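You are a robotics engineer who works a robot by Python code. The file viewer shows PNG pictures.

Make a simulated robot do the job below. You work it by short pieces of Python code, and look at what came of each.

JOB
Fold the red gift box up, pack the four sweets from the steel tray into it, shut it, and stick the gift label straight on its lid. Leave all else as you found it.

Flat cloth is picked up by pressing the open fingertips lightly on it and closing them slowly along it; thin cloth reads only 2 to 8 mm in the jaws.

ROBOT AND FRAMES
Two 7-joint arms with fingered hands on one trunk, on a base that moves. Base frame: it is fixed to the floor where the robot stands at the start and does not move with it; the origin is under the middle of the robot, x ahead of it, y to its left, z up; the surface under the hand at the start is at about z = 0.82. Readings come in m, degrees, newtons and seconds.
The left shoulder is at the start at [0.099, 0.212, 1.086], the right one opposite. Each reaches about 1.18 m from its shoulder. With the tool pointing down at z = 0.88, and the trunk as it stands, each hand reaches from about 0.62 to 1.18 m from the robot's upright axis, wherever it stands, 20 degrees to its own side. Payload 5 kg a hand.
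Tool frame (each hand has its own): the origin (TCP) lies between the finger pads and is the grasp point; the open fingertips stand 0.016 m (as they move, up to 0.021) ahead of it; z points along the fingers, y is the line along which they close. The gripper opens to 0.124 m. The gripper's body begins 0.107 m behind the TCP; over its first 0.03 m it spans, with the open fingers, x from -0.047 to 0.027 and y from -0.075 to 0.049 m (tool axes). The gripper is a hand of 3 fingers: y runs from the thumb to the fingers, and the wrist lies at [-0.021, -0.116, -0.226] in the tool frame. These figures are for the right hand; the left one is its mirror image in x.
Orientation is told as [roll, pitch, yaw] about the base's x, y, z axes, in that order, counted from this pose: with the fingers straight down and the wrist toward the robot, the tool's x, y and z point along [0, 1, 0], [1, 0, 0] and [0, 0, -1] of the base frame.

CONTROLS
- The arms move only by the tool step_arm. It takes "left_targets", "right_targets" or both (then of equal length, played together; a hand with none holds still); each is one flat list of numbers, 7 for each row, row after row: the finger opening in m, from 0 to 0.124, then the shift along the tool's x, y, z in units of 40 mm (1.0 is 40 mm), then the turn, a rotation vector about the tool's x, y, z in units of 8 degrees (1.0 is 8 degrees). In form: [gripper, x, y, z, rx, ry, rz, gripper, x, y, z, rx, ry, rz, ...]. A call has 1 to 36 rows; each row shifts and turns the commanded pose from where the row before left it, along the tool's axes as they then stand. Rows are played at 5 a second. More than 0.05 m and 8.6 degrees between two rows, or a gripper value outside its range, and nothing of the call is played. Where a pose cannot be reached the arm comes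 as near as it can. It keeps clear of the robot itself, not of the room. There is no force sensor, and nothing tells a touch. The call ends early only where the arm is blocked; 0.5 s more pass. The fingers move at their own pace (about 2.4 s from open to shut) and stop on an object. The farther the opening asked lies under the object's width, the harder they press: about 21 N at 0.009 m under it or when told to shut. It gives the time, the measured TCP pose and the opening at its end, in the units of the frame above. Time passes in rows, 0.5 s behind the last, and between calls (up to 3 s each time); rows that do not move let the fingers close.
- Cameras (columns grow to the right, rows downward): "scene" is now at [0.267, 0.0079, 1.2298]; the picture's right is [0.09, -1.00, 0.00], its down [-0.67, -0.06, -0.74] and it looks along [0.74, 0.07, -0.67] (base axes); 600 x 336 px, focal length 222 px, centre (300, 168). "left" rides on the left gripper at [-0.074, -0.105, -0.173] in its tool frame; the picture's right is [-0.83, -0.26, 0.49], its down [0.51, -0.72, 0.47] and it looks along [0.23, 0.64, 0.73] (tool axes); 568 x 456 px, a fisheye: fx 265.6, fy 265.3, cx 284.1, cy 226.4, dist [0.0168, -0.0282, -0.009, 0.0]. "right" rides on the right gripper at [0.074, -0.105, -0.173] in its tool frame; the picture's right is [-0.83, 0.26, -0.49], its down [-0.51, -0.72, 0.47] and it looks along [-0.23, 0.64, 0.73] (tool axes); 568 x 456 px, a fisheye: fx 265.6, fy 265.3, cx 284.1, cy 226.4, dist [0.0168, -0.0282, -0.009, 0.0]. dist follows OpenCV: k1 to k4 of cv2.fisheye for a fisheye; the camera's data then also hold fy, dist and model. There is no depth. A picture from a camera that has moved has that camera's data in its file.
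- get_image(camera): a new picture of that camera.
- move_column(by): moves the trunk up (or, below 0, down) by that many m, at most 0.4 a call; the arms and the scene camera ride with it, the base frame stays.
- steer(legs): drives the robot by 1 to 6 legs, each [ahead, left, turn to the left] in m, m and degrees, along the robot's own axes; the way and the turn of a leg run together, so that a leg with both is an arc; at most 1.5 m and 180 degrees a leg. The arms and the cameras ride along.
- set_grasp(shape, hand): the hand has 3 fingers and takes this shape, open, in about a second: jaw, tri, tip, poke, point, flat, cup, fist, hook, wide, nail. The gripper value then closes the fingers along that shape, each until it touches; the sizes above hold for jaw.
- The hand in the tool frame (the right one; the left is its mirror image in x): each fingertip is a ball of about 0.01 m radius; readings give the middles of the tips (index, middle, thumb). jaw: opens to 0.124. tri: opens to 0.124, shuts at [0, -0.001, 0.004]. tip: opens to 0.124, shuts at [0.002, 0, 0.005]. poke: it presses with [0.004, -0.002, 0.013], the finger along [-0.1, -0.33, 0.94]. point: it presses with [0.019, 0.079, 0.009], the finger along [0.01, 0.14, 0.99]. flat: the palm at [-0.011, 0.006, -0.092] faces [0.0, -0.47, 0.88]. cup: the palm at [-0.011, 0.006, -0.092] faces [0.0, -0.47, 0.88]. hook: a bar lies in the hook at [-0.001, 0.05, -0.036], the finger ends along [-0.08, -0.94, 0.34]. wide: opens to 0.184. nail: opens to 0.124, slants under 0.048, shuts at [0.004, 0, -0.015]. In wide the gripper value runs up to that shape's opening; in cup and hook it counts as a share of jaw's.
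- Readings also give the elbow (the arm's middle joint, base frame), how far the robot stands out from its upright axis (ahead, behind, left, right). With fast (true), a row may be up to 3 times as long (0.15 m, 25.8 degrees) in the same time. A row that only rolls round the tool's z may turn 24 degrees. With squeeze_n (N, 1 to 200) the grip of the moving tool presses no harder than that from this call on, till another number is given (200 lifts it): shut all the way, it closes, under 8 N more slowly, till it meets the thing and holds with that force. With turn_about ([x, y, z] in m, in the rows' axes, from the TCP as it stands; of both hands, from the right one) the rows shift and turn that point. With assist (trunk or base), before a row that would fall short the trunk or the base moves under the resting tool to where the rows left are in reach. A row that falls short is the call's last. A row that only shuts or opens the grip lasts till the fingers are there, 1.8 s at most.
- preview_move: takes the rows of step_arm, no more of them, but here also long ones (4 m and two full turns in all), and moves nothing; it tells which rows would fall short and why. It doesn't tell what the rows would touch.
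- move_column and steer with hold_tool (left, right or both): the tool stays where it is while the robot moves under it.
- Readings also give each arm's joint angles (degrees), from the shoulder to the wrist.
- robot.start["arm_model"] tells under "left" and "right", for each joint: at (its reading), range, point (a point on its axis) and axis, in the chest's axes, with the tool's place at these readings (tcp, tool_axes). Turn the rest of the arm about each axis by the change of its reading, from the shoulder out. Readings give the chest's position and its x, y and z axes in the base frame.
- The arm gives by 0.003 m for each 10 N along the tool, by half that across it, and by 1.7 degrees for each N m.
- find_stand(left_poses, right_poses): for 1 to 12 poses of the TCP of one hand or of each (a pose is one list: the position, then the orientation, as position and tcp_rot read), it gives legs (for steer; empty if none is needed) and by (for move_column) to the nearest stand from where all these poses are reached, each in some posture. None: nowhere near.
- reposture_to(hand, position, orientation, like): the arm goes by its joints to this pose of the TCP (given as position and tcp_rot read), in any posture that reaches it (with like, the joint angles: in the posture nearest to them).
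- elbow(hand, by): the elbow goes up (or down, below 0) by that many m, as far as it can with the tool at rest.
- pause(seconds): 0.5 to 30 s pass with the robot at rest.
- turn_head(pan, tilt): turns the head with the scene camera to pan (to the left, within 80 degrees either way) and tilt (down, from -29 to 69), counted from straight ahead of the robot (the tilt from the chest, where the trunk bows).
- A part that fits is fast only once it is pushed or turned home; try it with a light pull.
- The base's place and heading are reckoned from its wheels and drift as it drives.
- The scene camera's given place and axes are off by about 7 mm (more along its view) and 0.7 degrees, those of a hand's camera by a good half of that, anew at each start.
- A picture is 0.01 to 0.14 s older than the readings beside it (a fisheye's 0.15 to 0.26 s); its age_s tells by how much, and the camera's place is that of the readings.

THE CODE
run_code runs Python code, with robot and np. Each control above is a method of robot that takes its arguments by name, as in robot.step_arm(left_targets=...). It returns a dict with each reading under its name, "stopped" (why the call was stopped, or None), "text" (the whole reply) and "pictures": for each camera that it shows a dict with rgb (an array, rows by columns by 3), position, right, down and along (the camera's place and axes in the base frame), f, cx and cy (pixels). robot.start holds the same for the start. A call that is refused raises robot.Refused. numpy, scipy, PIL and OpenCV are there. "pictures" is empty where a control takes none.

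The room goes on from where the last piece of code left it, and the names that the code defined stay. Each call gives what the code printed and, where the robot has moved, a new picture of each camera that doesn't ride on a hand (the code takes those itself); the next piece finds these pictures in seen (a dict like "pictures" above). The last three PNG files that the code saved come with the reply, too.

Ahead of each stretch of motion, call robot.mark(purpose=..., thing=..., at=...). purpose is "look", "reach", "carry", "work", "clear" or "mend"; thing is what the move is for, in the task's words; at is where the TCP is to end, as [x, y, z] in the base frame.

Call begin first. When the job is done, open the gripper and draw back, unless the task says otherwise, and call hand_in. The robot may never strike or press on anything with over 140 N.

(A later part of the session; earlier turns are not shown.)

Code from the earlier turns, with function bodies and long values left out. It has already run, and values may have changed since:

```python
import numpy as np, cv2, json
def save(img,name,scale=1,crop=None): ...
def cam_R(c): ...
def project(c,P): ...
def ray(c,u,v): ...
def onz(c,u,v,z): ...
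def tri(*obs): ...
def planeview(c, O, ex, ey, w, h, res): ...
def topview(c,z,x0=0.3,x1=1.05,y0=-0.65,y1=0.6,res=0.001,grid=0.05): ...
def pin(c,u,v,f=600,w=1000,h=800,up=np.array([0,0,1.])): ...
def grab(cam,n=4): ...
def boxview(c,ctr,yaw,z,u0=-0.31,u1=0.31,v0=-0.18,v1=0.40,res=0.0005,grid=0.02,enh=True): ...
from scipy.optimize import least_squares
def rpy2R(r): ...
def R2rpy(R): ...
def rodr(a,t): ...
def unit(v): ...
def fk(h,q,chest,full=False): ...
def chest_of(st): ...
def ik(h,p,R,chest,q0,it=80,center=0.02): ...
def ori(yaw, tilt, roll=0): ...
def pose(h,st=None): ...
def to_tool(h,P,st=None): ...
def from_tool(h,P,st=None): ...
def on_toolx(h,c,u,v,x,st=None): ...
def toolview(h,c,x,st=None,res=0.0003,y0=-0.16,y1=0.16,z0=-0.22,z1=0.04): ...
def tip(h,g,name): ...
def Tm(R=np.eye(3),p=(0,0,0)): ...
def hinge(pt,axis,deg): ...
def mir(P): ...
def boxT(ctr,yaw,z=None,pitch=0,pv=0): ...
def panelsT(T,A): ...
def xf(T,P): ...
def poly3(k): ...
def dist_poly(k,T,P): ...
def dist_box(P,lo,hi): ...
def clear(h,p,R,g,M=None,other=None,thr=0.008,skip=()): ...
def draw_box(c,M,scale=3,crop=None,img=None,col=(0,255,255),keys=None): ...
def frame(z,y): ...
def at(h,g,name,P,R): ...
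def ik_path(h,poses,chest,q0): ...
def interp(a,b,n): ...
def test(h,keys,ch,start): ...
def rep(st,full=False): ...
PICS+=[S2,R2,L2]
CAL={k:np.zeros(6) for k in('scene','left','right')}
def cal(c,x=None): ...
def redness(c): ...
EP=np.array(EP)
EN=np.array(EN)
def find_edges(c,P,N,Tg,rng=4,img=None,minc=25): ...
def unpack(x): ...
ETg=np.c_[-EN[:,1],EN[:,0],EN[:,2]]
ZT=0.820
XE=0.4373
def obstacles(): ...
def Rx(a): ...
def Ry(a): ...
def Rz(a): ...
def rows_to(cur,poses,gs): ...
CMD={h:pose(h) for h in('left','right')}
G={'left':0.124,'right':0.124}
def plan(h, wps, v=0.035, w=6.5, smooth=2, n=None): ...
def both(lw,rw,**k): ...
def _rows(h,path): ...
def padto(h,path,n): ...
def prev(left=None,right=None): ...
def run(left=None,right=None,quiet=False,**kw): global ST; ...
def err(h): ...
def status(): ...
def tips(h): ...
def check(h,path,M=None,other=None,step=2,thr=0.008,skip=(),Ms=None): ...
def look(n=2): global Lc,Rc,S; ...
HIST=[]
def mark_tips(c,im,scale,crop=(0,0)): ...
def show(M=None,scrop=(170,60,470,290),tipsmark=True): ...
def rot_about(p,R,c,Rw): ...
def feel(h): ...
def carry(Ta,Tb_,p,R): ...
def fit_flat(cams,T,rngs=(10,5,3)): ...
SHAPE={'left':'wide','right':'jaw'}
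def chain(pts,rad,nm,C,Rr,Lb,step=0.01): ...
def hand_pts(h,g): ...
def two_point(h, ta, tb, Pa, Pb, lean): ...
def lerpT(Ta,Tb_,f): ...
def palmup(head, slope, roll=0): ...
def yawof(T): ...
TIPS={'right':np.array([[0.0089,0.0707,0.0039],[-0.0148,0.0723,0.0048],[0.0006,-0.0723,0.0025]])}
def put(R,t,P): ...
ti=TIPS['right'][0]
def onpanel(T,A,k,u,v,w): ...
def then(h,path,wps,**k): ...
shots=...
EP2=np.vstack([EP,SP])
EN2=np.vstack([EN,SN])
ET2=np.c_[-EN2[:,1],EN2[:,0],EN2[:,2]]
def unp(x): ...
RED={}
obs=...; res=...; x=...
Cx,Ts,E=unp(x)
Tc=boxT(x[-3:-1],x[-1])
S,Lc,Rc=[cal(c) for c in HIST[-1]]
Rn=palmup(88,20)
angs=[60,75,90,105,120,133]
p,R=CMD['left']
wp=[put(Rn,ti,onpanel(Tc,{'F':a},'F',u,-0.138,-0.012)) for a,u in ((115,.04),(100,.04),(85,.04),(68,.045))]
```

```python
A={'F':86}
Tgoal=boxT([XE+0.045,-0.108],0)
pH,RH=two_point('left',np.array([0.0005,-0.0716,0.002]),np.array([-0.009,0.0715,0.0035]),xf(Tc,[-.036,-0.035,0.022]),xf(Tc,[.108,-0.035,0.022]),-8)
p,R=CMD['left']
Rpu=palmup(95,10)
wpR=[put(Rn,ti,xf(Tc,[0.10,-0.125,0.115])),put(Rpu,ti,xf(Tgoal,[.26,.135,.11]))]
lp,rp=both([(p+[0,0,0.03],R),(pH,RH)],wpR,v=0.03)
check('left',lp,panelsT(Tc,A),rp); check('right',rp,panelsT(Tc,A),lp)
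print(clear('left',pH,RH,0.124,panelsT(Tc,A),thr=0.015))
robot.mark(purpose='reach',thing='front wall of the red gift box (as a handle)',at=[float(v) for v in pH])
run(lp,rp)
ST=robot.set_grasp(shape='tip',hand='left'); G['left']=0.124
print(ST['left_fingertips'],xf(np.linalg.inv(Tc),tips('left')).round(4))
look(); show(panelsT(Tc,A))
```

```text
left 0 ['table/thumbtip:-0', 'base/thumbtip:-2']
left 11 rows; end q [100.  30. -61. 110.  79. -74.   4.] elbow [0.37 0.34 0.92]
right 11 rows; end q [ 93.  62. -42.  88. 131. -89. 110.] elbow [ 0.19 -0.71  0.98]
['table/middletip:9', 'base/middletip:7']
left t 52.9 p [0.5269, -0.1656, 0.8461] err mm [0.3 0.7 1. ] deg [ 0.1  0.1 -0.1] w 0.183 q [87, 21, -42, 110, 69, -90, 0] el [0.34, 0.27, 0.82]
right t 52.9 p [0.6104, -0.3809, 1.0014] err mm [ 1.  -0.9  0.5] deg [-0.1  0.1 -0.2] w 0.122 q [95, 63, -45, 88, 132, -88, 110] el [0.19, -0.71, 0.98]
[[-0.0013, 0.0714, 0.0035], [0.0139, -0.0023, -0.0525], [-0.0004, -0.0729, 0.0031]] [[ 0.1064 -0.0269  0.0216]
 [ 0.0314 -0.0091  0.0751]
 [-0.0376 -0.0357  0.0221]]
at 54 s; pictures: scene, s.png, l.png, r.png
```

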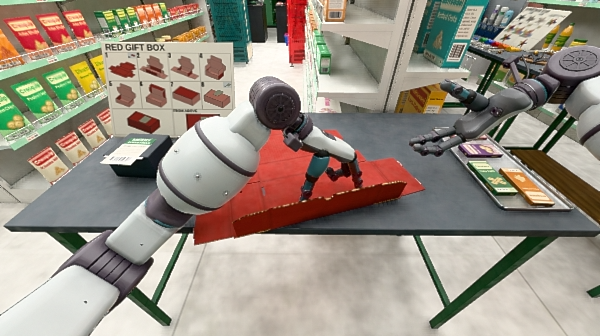

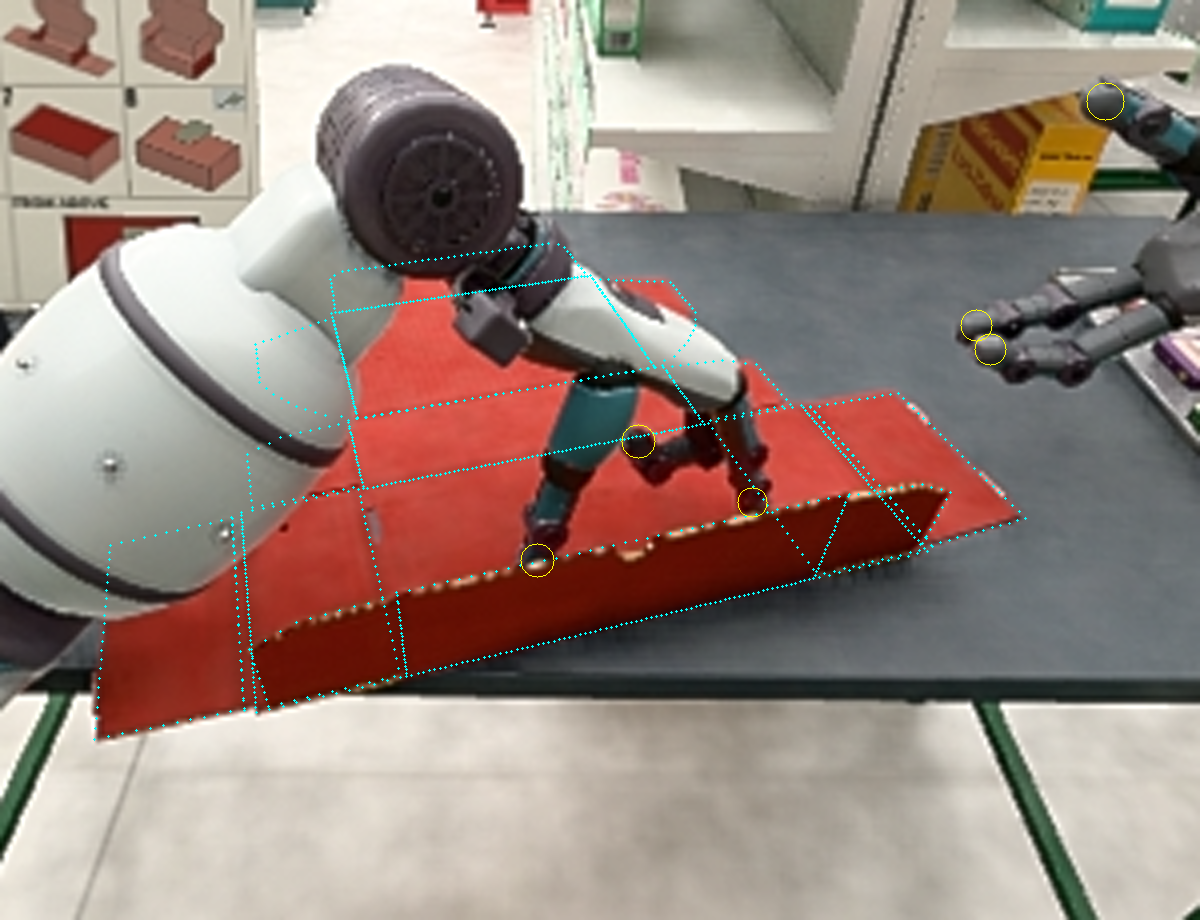

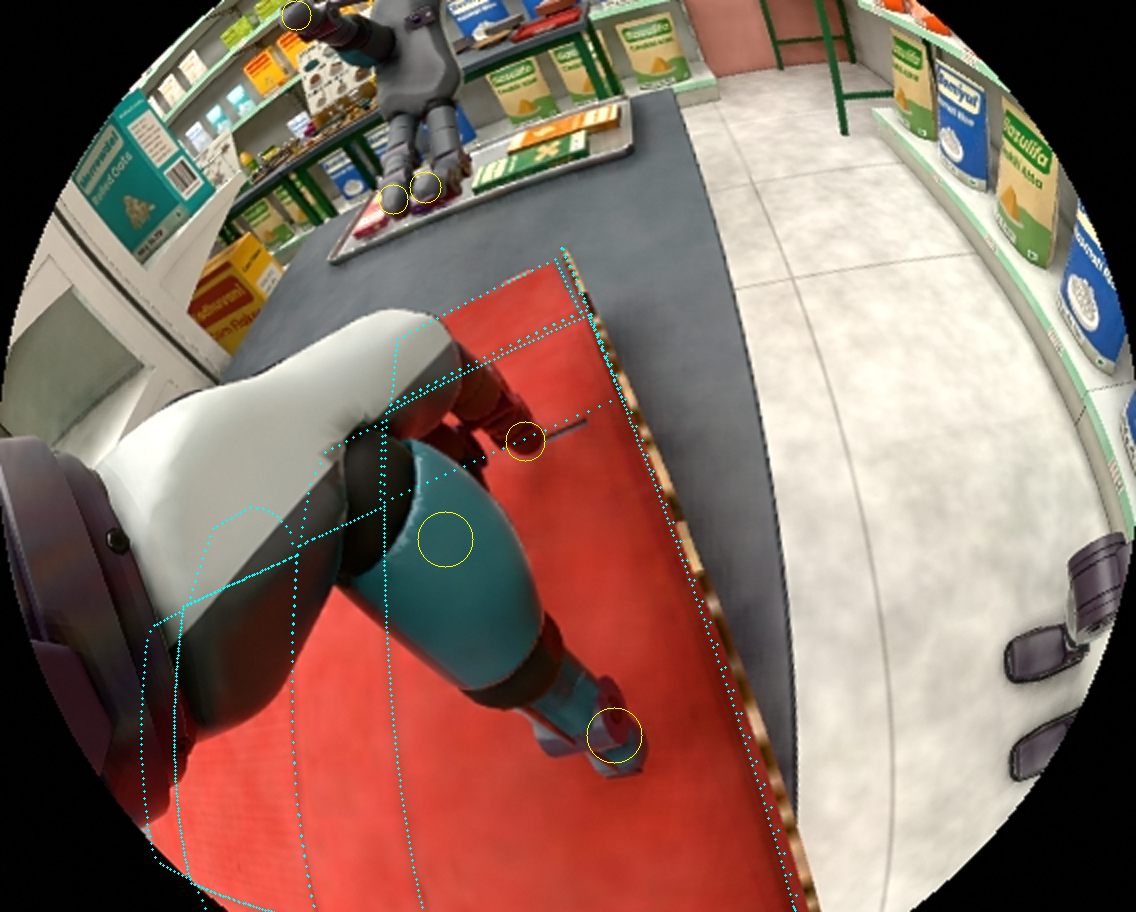

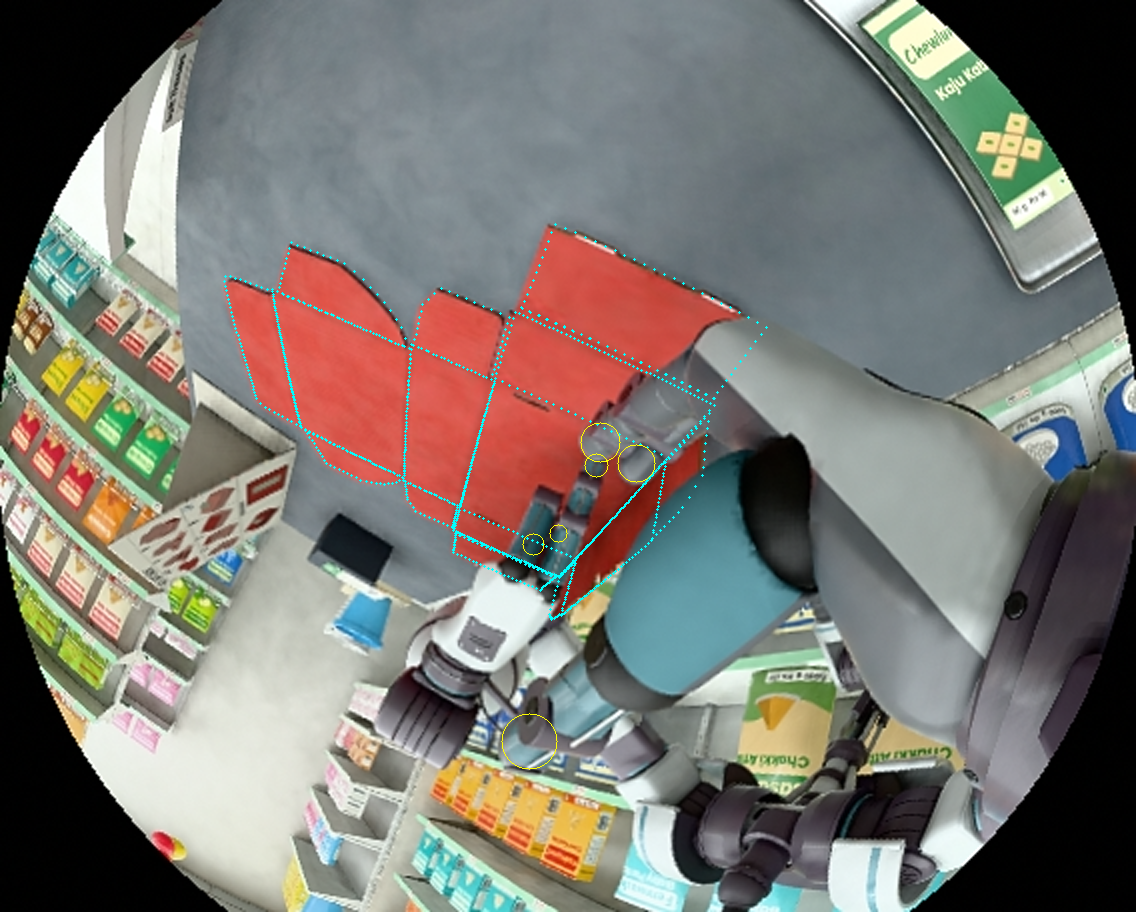

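```python
_hp2=hand_pts
def hand_pts(h,g):
    C,r,Lb=_hp2(h,g)
    if SHAPE[h]=='tip':
        s=1 if h=='right' else -1
        keep=[i for i,l in enumerate(Lb) if not l.startswith('middle')]
        C=C[keep].copy(); r=r[keep]; Lb=[Lb[i] for i in keep]
        for i,l in enumerate(Lb):
            if l.startswith('index'): C[i,0]-=s*0.0075*(C[i,2]+0.092)/0.096
        C2=[];r2=[];L2_=[]
        chain([(-0.014*s,-0.002,-0.052),(-0.017*s,0.017,-0.040),(-0.02*s,0.046,-0.044),(-0.023*s,0.042,-0.094)],[0.010,0.0115,0.0125,0.013],'middle',C2,r2,L2_)
        C=np.vstack([C,C2]); r=np.r_[r,r2]; Lb=Lb+L2_
    return C,r,Lb
SHAPE['left']='tip'
TL=np.array(ST['left_fingertips'])
p1_,R1_=two_point('left',TL[2],TL[0],xf(Tc,[-.035,-0.065,0.016]),xf(Tc,[.109,-0.065,0.016]),-8)
print(clear('left',p1_,R1_,0.124,panelsT(Tc,A)))
wp=[(p1_,R1_)]+[carry(Tc,lerpT(Tc,Tgoal,f),p1_,R1_) for f in (0.33,0.66,1)]
path=plan('left',wp,v=0.009,w=2); check('left',path,None)
robot.mark(purpose='work',thing='red gift box (pull it square to the table edge by its front wall)',at=[float(v) for v in wp[-1][0]])
run(path)
look()
def fit_flat(cams,T,rngs=(10,5,3),mask=None):
    x=np.r_[T[0,3],T[1,3],yawof(T)]; m=np.ones(len(EP),bool) if mask is None else mask
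    for rng in rngs:
        T=boxT(x[:2],x[2],0.8215); obs=[find_edges(c,xf(T,EP[m]*0.997),EN[m]@T[:3,:3].T,ETg[m]@T[:3,:3].T,rng) for c in cams]
        f=lambda x: np.concatenate([(((project(c,xf(boxT(x[:2],x[2],0.8215),EP[m]*0.997))-q)*n).sum(1))[ok] for c,(q,n,ok) in zip(cams,obs)])
        x=least_squares(f,x,loss='cauchy',f_scale=0.7,x_scale=[.001,.001,.1]).x
    print('fit',x.round(4),'median px',np.median(abs(f(x))).round(2),len(f(x))); return boxT(x[:2],x[2])
Tc=fit_flat([S,Rc],Tgoal,mask=EP[:,1]>-0.075); show(panelsT(Tc,A))
print(xf(np.linalg.inv(Tc),tips('left')).round(4))
```

```text
['table/indextip:7', 'base/indextip:5', 'F/indextip:3']
  left 4 ['table/indextip:7']
  left 6 ['table/indextip:7']
  left 8 ['table/indextip:7']
  left 10 ['table/indextip:7']
left 14 rows; end q [102.  36. -66. 120.  91. -73.  -8.] elbow [0.35 0.38 0.93]
left t 57.0 p [0.4193, -0.1445, 0.8433] err mm [0.7 1.2 3.1] deg [-0.1 -0.2  0.5] w 0.1111 q [83, 24, -43, 120, 80, -94, -10] el [0.32, 0.3, 0.8]
right t 57.0 p [0.6103, -0.3808, 1.0013] err mm [ 0.9 -0.8  0.4] deg [-0.1  0.1 -0.2] w 0.122 q [95, 63, -45, 88, 132, -88, 110] el [0.19, -0.71, 0.98]
fit [ 0.4838 -0.1077  2.8025] median px 0.2 277
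[[ 0.1045 -0.0692  0.0191]
 [ 0.0305 -0.0457  0.0763]
 [-0.0389 -0.0637  0.0194]]
at 57 s; pictures: scene, s.png, l.png, r.png
```

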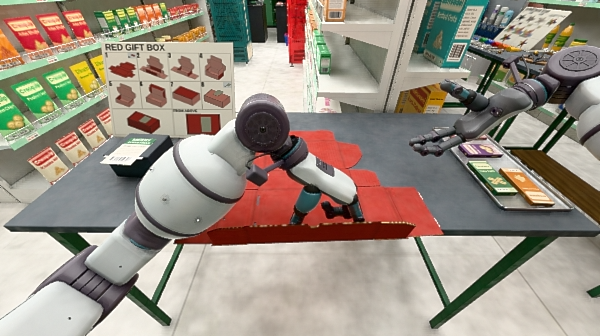

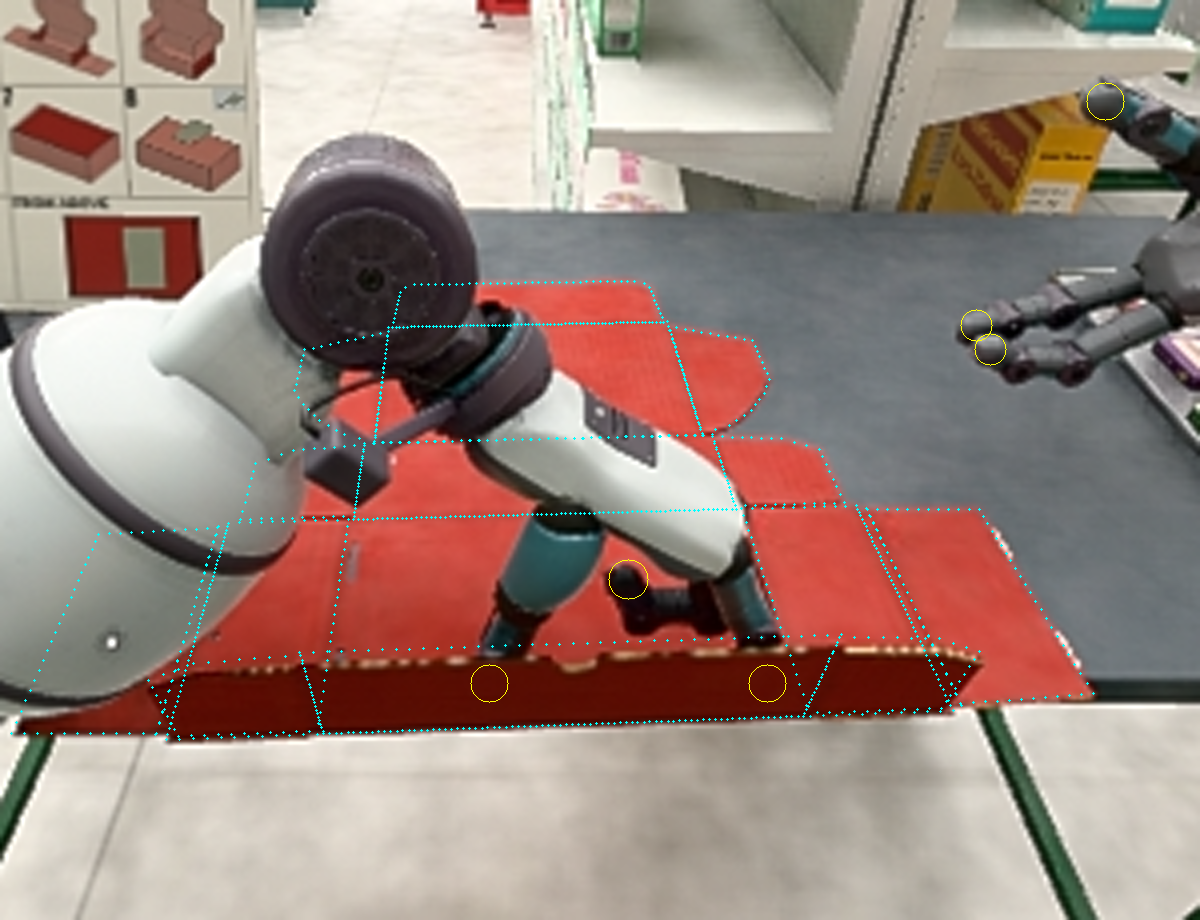

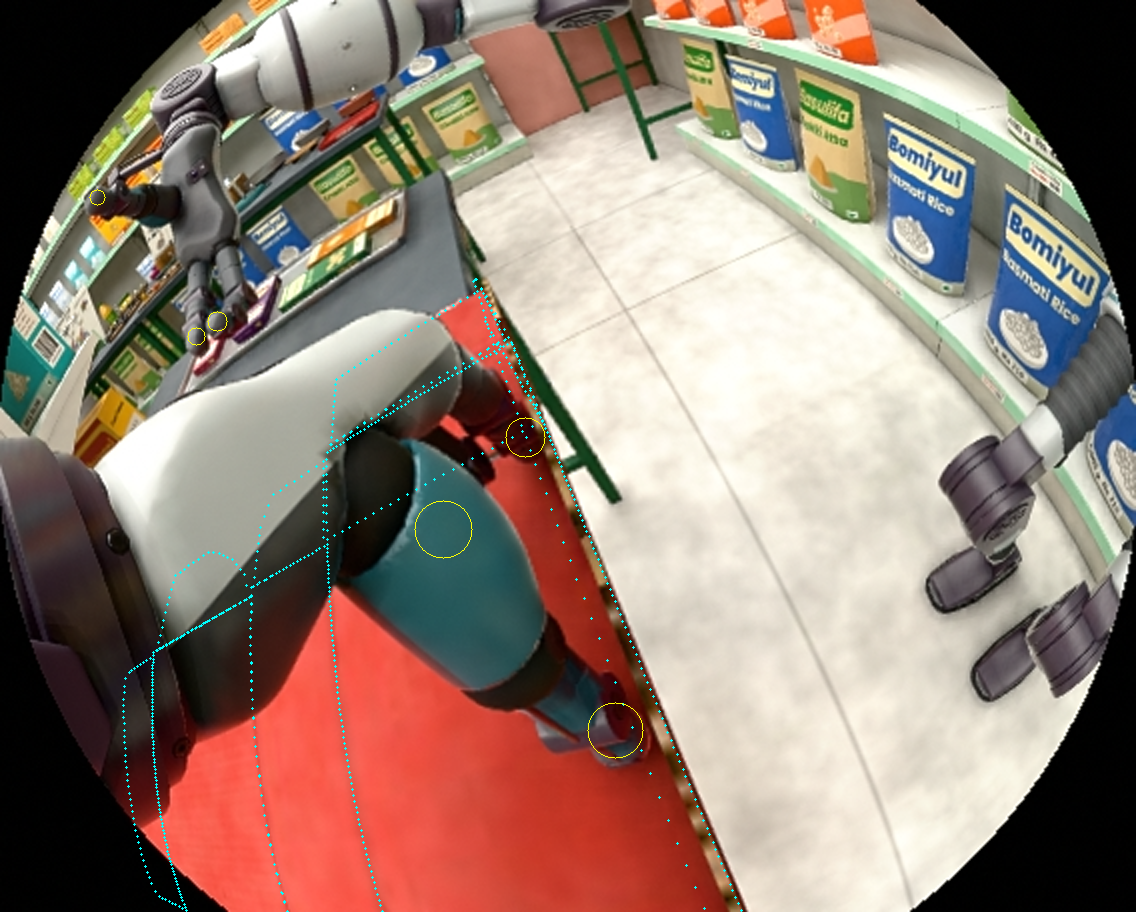

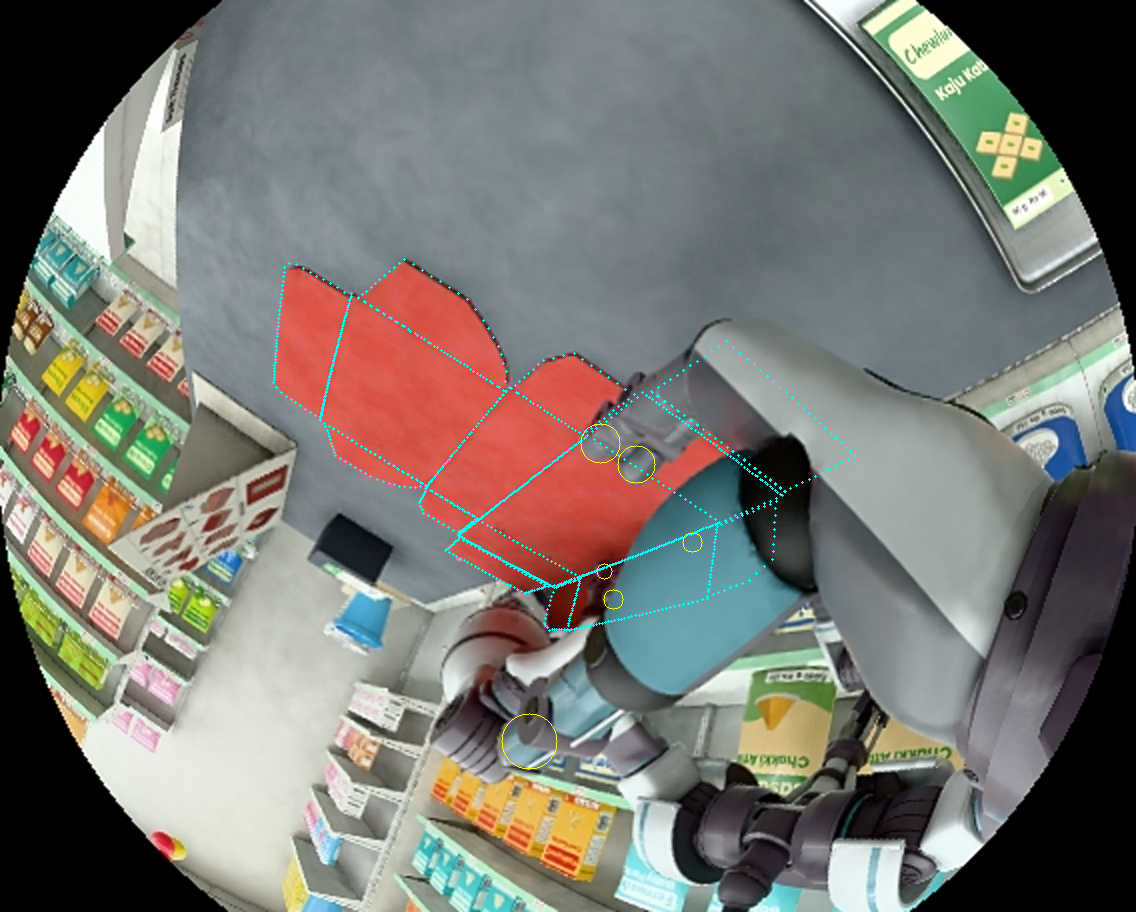

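```python
p,R=CMD['left']; ci=p+R@TL[0]
p2_,R2_=rot_about(p,R,ci,Rz(-1.0)); p2_=p2_+[-0.012,0.003,0]
robot.mark(purpose='work',thing='red gift box (pull it square to the table edge by its front wall)',at=[float(v) for v in p2_])
run(plan('left',[(p2_,R2_)],v=0.006),quiet=True); feel('left')
Sx=cal(grab('scene',2)); Tc=fit_flat([Sx],boxT([0.476,-0.105],0.8),mask=EP[:,1]>-0.075)
print(xf(np.linalg.inv(Tc),tips('left')).round(4),tips('left').round(4))
p,R=CMD['left']; dz=0.8318-(p+R@TL[0])[2]
wp=[(p+[0.003,0,dz],R),(p+[0.001,0,dz-0.011],R)]
robot.mark(purpose='work',thing='red gift box (tip it over the table edge to lift the back wall)',at=[float(v) for v in wp[-1][0]])
run(plan('left',wp,v=0.0025)); feel('left')
look(); 
def tipT(T,deg): 
    return hinge([XE,0,ZT],[0,-1,0],deg)@T
show(panelsT(tipT(Tc,16),A))
```

```text
cmd z 0.8402 err [-0.3  0.3  0.6] [-0.1 -0.1  0.1] tips [0.8379 0.8948 0.8379] [[-0.6, 71.2, 3.3], [12.9, -3.6, -56.3], [0.5, -72.6, 2.6]]
fit [ 0.4731 -0.107   0.9959] median px 0.18 117
[[ 0.1055 -0.069   0.0169]
 [ 0.0311 -0.0455  0.0738]
 [-0.0382 -0.0641  0.0169]] [[ 0.4059 -0.2137  0.8379]
 [ 0.4281 -0.1389  0.8948]
 [ 0.4084 -0.0699  0.8379]]
left t 60.7 p [0.4073, -0.1423, 0.8246] err mm [-1.6  0.5  0.6] deg [ 0.4 -0.2  0. ] w 0.11 q [82, 25, -44, 122, 80, -94, -11] el [0.31, 0.3, 0.79]
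right t 60.7 p [0.61, -0.3809, 1.0015] err mm [ 0.6 -0.9  0.6] deg [-0.1  0.1 -0.2] w 0.122 q [95, 63, -45, 88, 132, -88, 110] el [0.19, -0.71, 0.99]
  cmd z 0.8240 err [-1.6  0.5  0.6] [ 0.4 -0.2  0. ] tips [0.8214 0.8786 0.8236] [[-0.3, 71.0, 2.9], [12.9, -3.6, -56.3], [-0.4, -72.5, 1.4]]
at 61 s; pictures: scene, s.png, l.png, r.png
```

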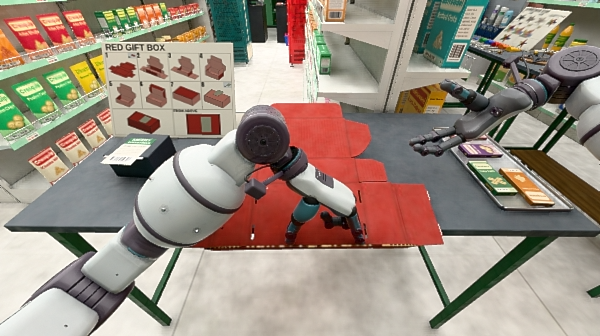

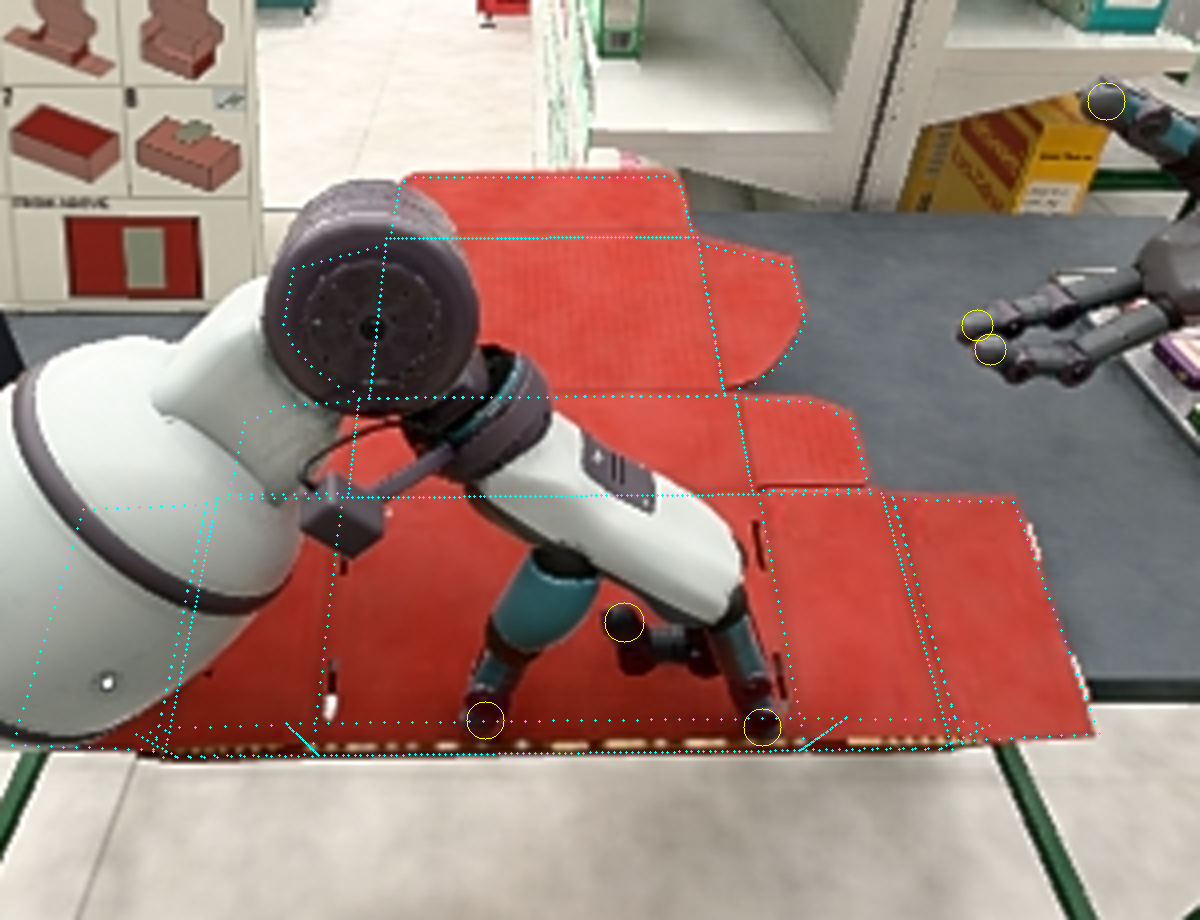

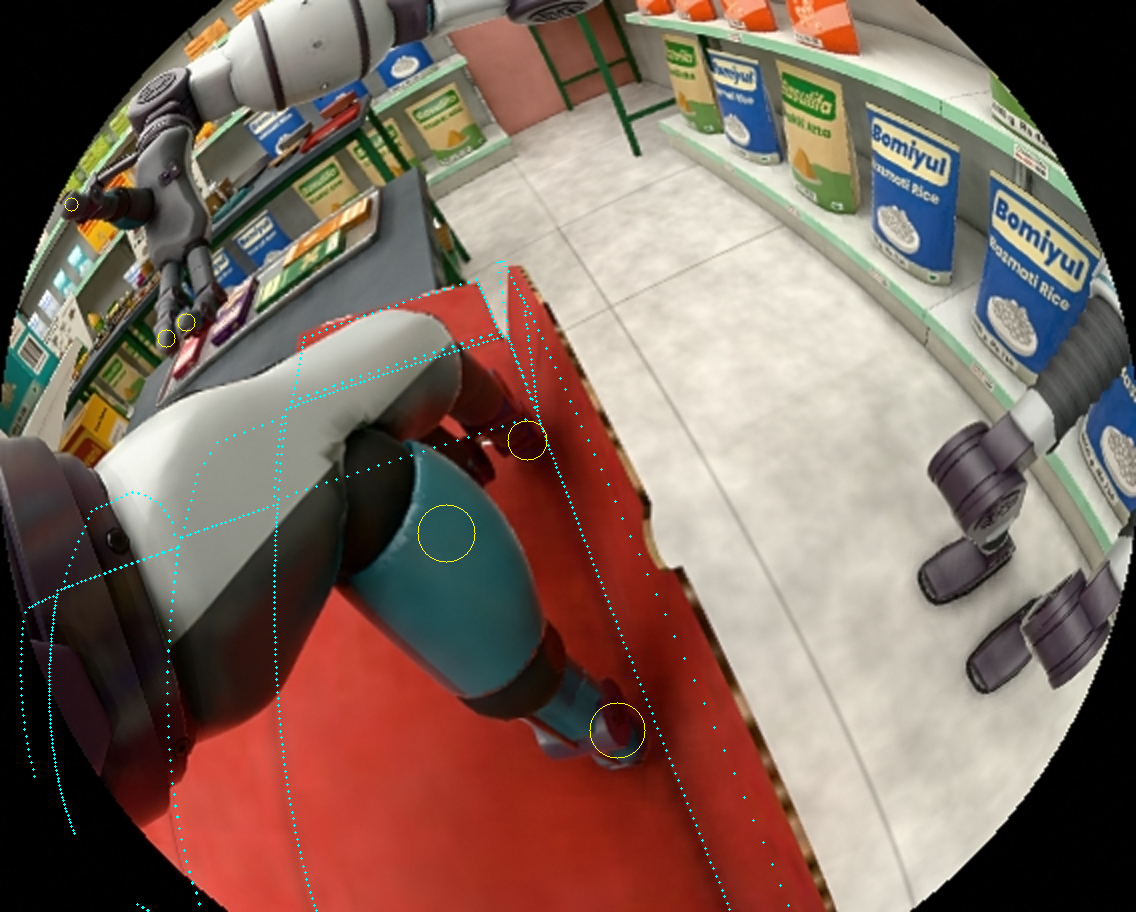

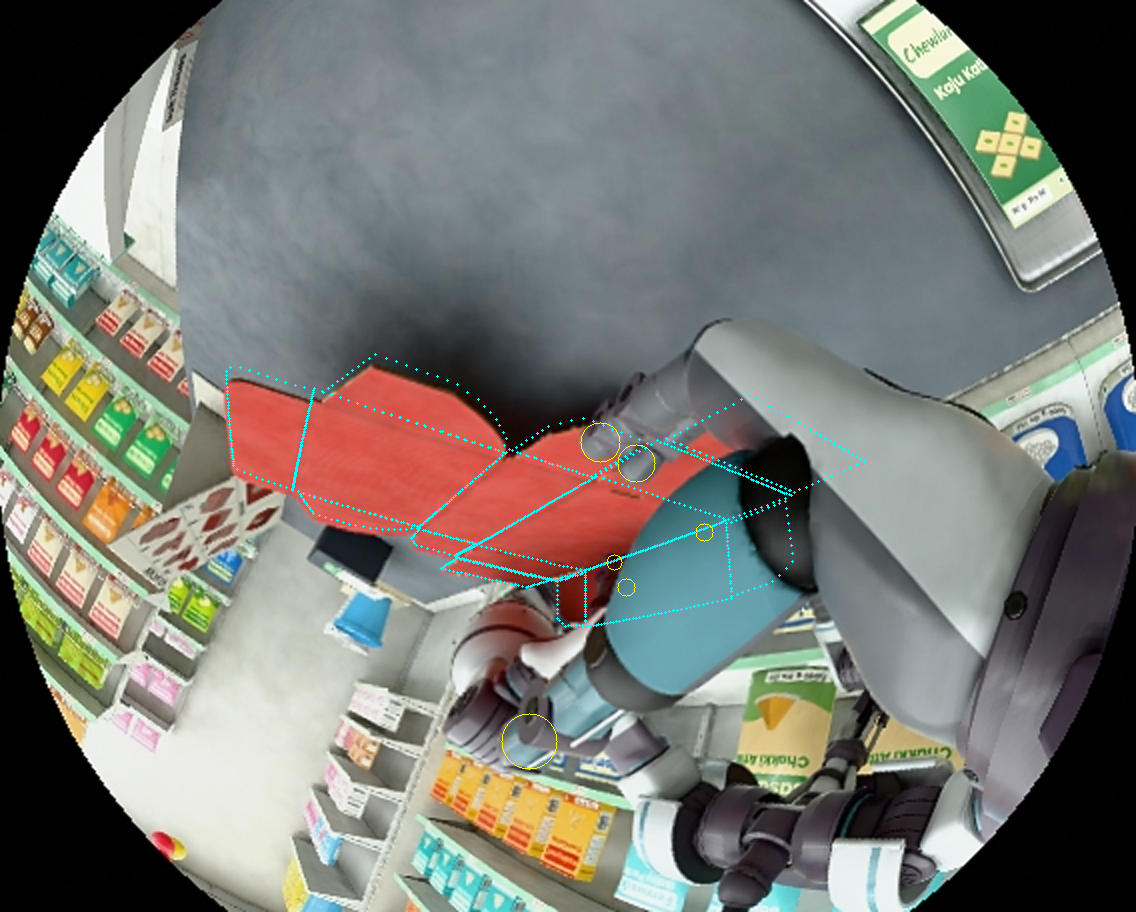

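```python
def mind(h,p,R,g,M,keys):
    C,r,Lb=hand_pts(h,g); P=C@R.T+p
    return {k:round(float((dist_poly(k,M[k],P)-r-0.001).min()*1000),0) for k in keys}
M=panelsT(Tc,{'F':84,'B':128})
for u0 in(0.0,-0.04,-0.08):
  for v0 in(0.0,0.012,0.024):
    for lean in(35,42):
        p,R=two_point('left',TL[2],TL[0],xf(Tc,[u0-.072,v0,0.0105]),xf(Tc,[u0+.072,v0,0.0105]),lean)
        print(u0,v0,lean,mind('left',p,R,0.124,M,['B','lid','tuck','dL','F','eFL']), ik('left',p,R,chest_of(ST),ST['left_joint angles'])[0].round(0))
```

```text
0.0 0.0 35 {'B': 27.0, 'lid': -19.0, 'tuck': -24.0, 'dL': -1.0, 'F': 7.0, 'eFL': 58.0} [ 95.  43. -66. 137.  47. -66. -12.]
0.0 0.0 42 {'B': 33.0, 'lid': 3.0, 'tuck': 2.0, 'dL': 14.0, 'F': -5.0, 'eFL': 49.0} [ 91.  43. -65. 140.  38. -67. -14.]
0.0 0.012 35 {'B': 15.0, 'lid': -29.0, 'tuck': -34.0, 'dL': -7.0, 'F': 17.0, 'eFL': 59.0} [ 95.  43. -65. 135.  48. -66. -13.]
0.0 0.012 42 {'B': 21.0, 'lid': -7.0, 'tuck': -7.0, 'dL': 6.0, 'F': 3.0, 'eFL': 48.0} [ 91.  42. -64. 138.  39. -67. -15.]
0.0 0.024 35 {'B': 3.0, 'lid': -38.0, 'tuck': -42.0, 'dL': -11.0, 'F': 26.0, 'eFL': 49.0} [ 95.  42. -65. 134.  49. -65. -15.]
0.0 0.024 42 {'B': 9.0, 'lid': -17.0, 'tuck': -16.0, 'dL': -1.0, 'F': 11.0, 'eFL': 48.0} [ 91.  42. -63. 137.  40. -66. -16.]
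-0.04 0.0 35 {'B': 27.0, 'lid': -18.0, 'tuck': -17.0, 'dL': -16.0, 'F': 7.0, 'eFL': 34.0} [ 92.  48. -61. 138.  51. -65. -16.]
-0.04 0.0 42 {'B': 33.0, 'lid': 3.0, 'tuck': 3.0, 'dL': 4.0, 'F': -5.0, 'eFL': 28.0} [ 87.  48. -59. 141.  41. -65. -18.]
-0.04 0.012 35 {'B': 15.0, 'lid': -27.0, 'tuck': -25.0, 'dL': -28.0, 'F': 17.0, 'eFL': 42.0} [ 92.  48. -61. 137.  51. -64. -18.]
-0.04 0.012 42 {'B': 21.0, 'lid': -7.0, 'tuck': -6.0, 'dL': -7.0, 'F': 3.0, 'eFL': 34.0} [ 87.  48. -59. 140.  42. -64. -19.]
-0.04 0.024 35 {'B': 3.0, 'lid': -35.0, 'tuck': -27.0, 'dL': -38.0, 'F': 26.0, 'eFL': 46.0} [ 92.  47. -61. 135.  52. -64. -19.]
-0.04 0.024 42 {'B': 9.0, 'lid': -16.0, 'tuck': -14.0, 'dL': -17.0, 'F': 11.0, 'eFL': 33.0} [ 87.  47. -58. 138.  43. -64. -21.]
-0.08 0.0 35 {'B': 27.0, 'lid': -2.0, 'tuck': 12.0, 'dL': -8.0, 'F': 7.0, 'eFL': 12.0} [ 87.  53. -56. 139.  54. -62. -21.]
-0.08 0.0 42 {'B': 33.0, 'lid': 16.0, 'tuck': 24.0, 'dL': 10.0, 'F': -5.0, 'eFL': -0.0} [ 81.  53. -53. 142.  46. -62. -23.]
-0.08 0.012 35 {'B': 15.0, 'lid': -11.0, 'tuck': 9.0, 'dL': -19.0, 'F': 17.0, 'eFL': 22.0} [ 88.  53. -56. 138.  55. -62. -23.]
-0.08 0.012 42 {'B': 21.0, 'lid': 7.0, 'tuck': 18.0, 'dL': -2.0, 'F': 3.0, 'eFL': 9.0} [ 82.  53. -53. 141.  46. -61. -24.]
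-0.08 0.024 35 {'B': 3.0, 'lid': -18.0, 'tuck': 8.0, 'dL': -30.0, 'F': 26.0, 'eFL': 32.0} [ 88.  52. -56. 136.  56. -62. -24.]
-0.08 0.024 42 {'B': 9.0, 'lid': -3.0, 'tuck': 14.0, 'dL': -13.0, 'F': 11.0, 'eFL': 18.0} [ 82.  52. -53. 139.  47. -61. -25.]
at 61 s; pictures: none, as the robot has not moved
```

```python
pHold,RHold=two_point('left',TL[2],TL[0],xf(Tc,[-.072,0.008,0.0105]),xf(Tc,[.072,0.008,0.0105]),42)
def seat(h,R,g,T,u,v,side=-1,names=('index','middle'),tipname='index',poly=None):
    # put the fingertip at (u,v) of panel frame T so that the nearest finger sphere just touches the panel's outer face
    C,r,Lb=hand_pts(h,g); t=C[Lb.index(tipname+'tip')]
    p=xf(T,[u,v,0])-R@t; Q=(C@R.T+p-T[:3,3])@T[:3,:3]
    m=np.array([l.startswith(names) for l in Lb])
    if poly is not None: m&=poly(Q)
    d=(side*Q[m,2]-r[m]).min()-0.001
    return p-side*T[:3,2]*d
def swingB(a,hd,sl,ro,g,u=0.095,v=0.165):
    M=panelsT(Tc,{'F':84,'B':a}); R=palmup(hd,sl,ro)
    return seat('right',R,g,M['B'],u,v,poly=lambda Q:Q[:,0]<0.16),R,M
for a in(25,60,95,128):
    best=[]
    for hd in(90,100,110):
      for sl in(0,10,20,30):
        for ro in(0,-20,-40,-60):
            p,R,M=swingB(a,hd,sl,ro,0.124)
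            C,r,Lb=hand_pts('right',0.124); P=C@R.T+p; nf=np.array([not l.startswith(('index','middle')) for l in Lb])
            d=min((dist_poly(k,M[k],P[nf])-r[nf]).min() for k in M)
            d2=min((dist_poly(k,M[k],P[~nf])-r[~nf]).min() for k in('eBR','dR','oR','iR'))
            C2,r2,_=hand_pts('left',0.124); P2=C2@RHold.T+pHold
            d3=(np.linalg.norm(P[:,None]-P2[None],axis=-1)-r2[None]-r[:,None]).min()
            dt=(dist_box(P,*obstacles()['table'])-r).min()
            best.append((round(min(d,d2+0.012,d3-0.015,dt+0.005)*1000),hd,sl,ro,round(d*1000),round(d2*1000),round(d3*1000),round(dt*1000)))
    print(a,sorted(best)[::-1][:8])
```

```text
25 [(5, 100, 10, 0, 11, -5, 116, 0), (4, 110, 10, 0, 4, 3, 118, 1), (0, 110, 10, -20, 3, -1, 118, -5), (0, 90, 10, 0, 0, -11, 117, -4), (-2, 110, 0, 0, 18, 11, 118, -7), (-2, 100, 20, 0, 3, -3, 121, -7), (-3, 100, 10, -20, 8, -1, 118, -8), (-3, 100, 0, 0, 7, 5, 116, -8)]
60 [(25, 110, 0, -40, 25, 13, 102, 26), (20, 110, 10, -40, 20, 11, 102, 35), (18, 110, 0, -60, 24, 6, 100, 27), (17, 100, 10, -20, 19, 5, 104, 37), (16, 110, 10, -60, 18, 4, 102, 35), (14, 110, 0, -20, 14, 11, 105, 28), (14, 100, 10, -40, 14, 6, 101, 34), (13, 100, 10, -60, 13, 1, 98, 35)]
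95 [(22, 110, 0, -60, 22, 15, 77, 46), (19, 110, 10, -60, 19, 12, 78, 54), (17, 100, 10, -60, 17, 11, 78, 54), (16, 110, 30, 0, 17, 4, 86, 79), (15, 110, 20, 0, 26, 3, 86, 76), (15, 110, 10, 0, 34, 3, 86, 73), (15, 100, 20, -60, 15, 9, 79, 58), (14, 110, 0, 0, 38, 2, 86, 65)]
128 [(16, 110, 30, -20, 49, 4, 49, 70), (16, 110, 20, -40, 22, 4, 50, 61), (16, 110, 10, -40, 27, 4, 48, 58), (16, 100, 20, -40, 17, 4, 48, 62), (15, 110, 30, 0, 50, 3, 46, 76), (15, 110, 20, -20, 47, 3, 48, 67), (15, 110, 0, -40, 18, 3, 46, 49), (15, 100, 30, -20, 35, 3, 46, 71)]
at 61 s; pictures: none, as the robot has not moved
```

```python
def oriB(a):
    xs=[20,60,95,130]
    return np.interp(a,xs,[107,110,110,108]),np.interp(a,xs,[9,4,8,14]),np.interp(a,xs,[0,-38,-58,-55])
pin_,Rin,_=swingB(22,*oriB(22),0.124)
C,r,Lb=hand_pts('right',0.124); low=((C@Rin.T+pin_)[:,2]-r).min()-ZT; print('lowest',low)
pin_=pin_+[0,0,max(0,0.005-low)]
d=Rin@unit([0,np.sin(np.radians(16)),np.cos(np.radians(16))]); d[2]=0; d=unit(d)
Mt=panelsT(tipT(Tc,17),{'F':82})
path=plan('right',[(pin_-d*0.135+[0,0,0.02],Rin),(pin_-d*0.10,Rin),(pin_,Rin)],v=0.022)
check('right',path,Mt,step=1); prev(right=path)
print(xf(np.linalg.inv(Tc),TIPS['right']@Rin.T+pin_).round(3))
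angs=np.arange(22,131,9)
sw=[swingB(a,*oriB(a),0.124) for a in angs]
check('right',[(p,R,0.124) for p,R,M in sw],Ms=[M for p,R,M in sw],other=[(pHold,RHold,0.124)],step=1,thr=0.012)
```

```text
lowest -0.003521815315451371
  right 6 ['table/middle5:7']
  right 7 ['table/middle5:5']
  right 8 ['table/middle5:5']
  right 9 ['table/middle5:5']
  right 10 ['table/middle5:5']
  right 11 ['table/middle5:5']
right 12 rows; end q [ 93.  46. -49.  85. 124. -87. 105.] elbow [ 0.28 -0.62  0.92]
['every row is in reach', 'right fingertips at the last pose, as now bent (base frame): [[0.64, -0.199, 0.847], [0.617, -0.205, 0.845], [0.634, -0.222, 0.988]]']
[[0.094 0.166 0.026]
 [0.1   0.143 0.023]
 [0.117 0.159 0.167]]
  right 0 ['table/middle5:-4', 'B/middletip:0', 'lid/middletip:4', 'eBR/middle8:3', 'dR/index8:-0']
  right 1 ['table/middle5:5', 'B/middletip:0', 'lid/middletip:4', 'eBR/middle8:8', 'dR/index8:6']
  right 2 ['B/middletip:0', 'lid/middletip:4', 'eBR/middle2:10', 'dR/index2:9']
  right 3 ['B/middletip:0', 'lid/middletip:4', 'eBR/middle1:11', 'dR/index2:10']
  right 4 ['B/middletip:0', 'lid/middletip:4', 'dR/index2:12']
  right 5 ['B/middletip:0', 'lid/middletip:4']
  right 6 ['B/middletip:0', 'lid/middletip:3']
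  right 7 ['B/middletip:0', 'lid/middletip:3']
  right 8 ['B/middletip:0', 'lid/middletip:2', 'dR/middletip:12']
  right 9 ['B/middletip:0', 'lid/middletip:1', 'eBR/middle2:12', 'dR/middle1:10']
  right 10 ['B/middletip:0', 'lid/middletip:0', 'eBR/middle2:10', 'dR/thumb5:-1']
  right 11 ['B/middletip:0', 'lid/middletip:0', 'eBR/middle2:9', 'dR/thumb4:-14']
  right 12 ['B/middletip:1', 'lid/middletip:0', 'eBR/middle2:7', 'dR/thumb1:-1']
right 13 rows; end q [ 63.  54. -17. 116. 116. -73.  68.] elbow [ 0.14 -0.68  0.84]
at 63 s; pictures: scene
```

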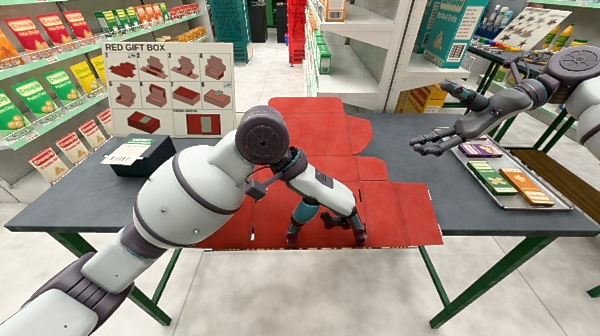

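```python
def clrB(a,hd,sl,ro,u,g=0.124,v=0.165):
    p,R,M=swingB(a,hd,sl,ro,g,u,v)
    C,r,Lb=hand_pts('right',g); P=C@R.T+p; nf=np.array([not l.startswith(('index','middle')) for l in Lb])
    d=min((dist_poly(k,M[k],P[nf])-r[nf]).min() for k in('lid','dR','eBR','tuck','F','eFR','iR','oR'))
    d2=min((dist_poly(k,M[k],P[~nf])-r[~nf]).min() for k in('eBR','dR'))
    d3=(np.linalg.norm(P[:,None]-P2[None],axis=-1)-r2[None]-r[:,None]).min()
    return min(d,d2+0.012,d3-0.015)
C2,r2,_=hand_pts('left',0.124); P2=C2@RHold.T+pHold
res=[]
for hd in(105,112):
  for sl in(5,15,28):
    for ro in(0,-20,-45,-70,-85):
      for u in(0.095,0.11):
        c=[clrB(a,np.interp(a,[30,70],[107,hd]),np.interp(a,[50,130],[7,sl]),np.interp(a,[30,125],[0,ro]),u) for a in range(40,131,6)]
        res.append((round(min(c)*1000),hd,sl,ro,u,int(40+6*np.argmin(c))))
print(sorted(res)[::-1][:12])
```

```text
[(16, 112, 5, -85, 0.095, 64), (16, 105, 15, -85, 0.11, 130), (15, 112, 15, -85, 0.11, 70), (15, 112, 5, -85, 0.11, 64), (15, 105, 15, -85, 0.095, 130), (15, 105, 5, -85, 0.11, 130), (14, 112, 28, -85, 0.11, 130), (14, 112, 15, -85, 0.095, 70), (14, 112, 5, -70, 0.11, 130), (14, 105, 28, -85, 0.11, 130), (12, 105, 5, -70, 0.11, 130), (12, 105, 5, -85, 0.095, 130)]
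at 63 s; pictures: none, as the robot has not moved
```

```python
robot.mark(purpose='reach',thing='back wall of the red gift box (from beneath)',at=[float(v) for v in pin_])
run(right=path)
print(xf(np.linalg.inv(Tc),tips('right')).round(4))
look(); show(Mt)
```

```text
left t 65.9 p [0.4067, -0.1411, 0.8237] err mm [-2.2  1.7 -0.3] deg [ 0.5 -0.1  0.5] w 0.1047 q [82, 25, -44, 122, 80, -93, -11] el [0.31, 0.3, 0.79]
right t 65.9 p [0.6344, -0.2102, 0.9168] err mm [0.7 3.9 1. ] deg [ 0.  -0.  -0.1] w 0.122 q [94, 46, -51, 85, 125, -86, 104] el [0.29, -0.63, 0.92]
[[0.0915 0.1657 0.0271]
 [0.0962 0.1436 0.0242]
 [0.1137 0.1594 0.1671]]
at 66 s; pictures: scene, s.png, l.png, r.png
```

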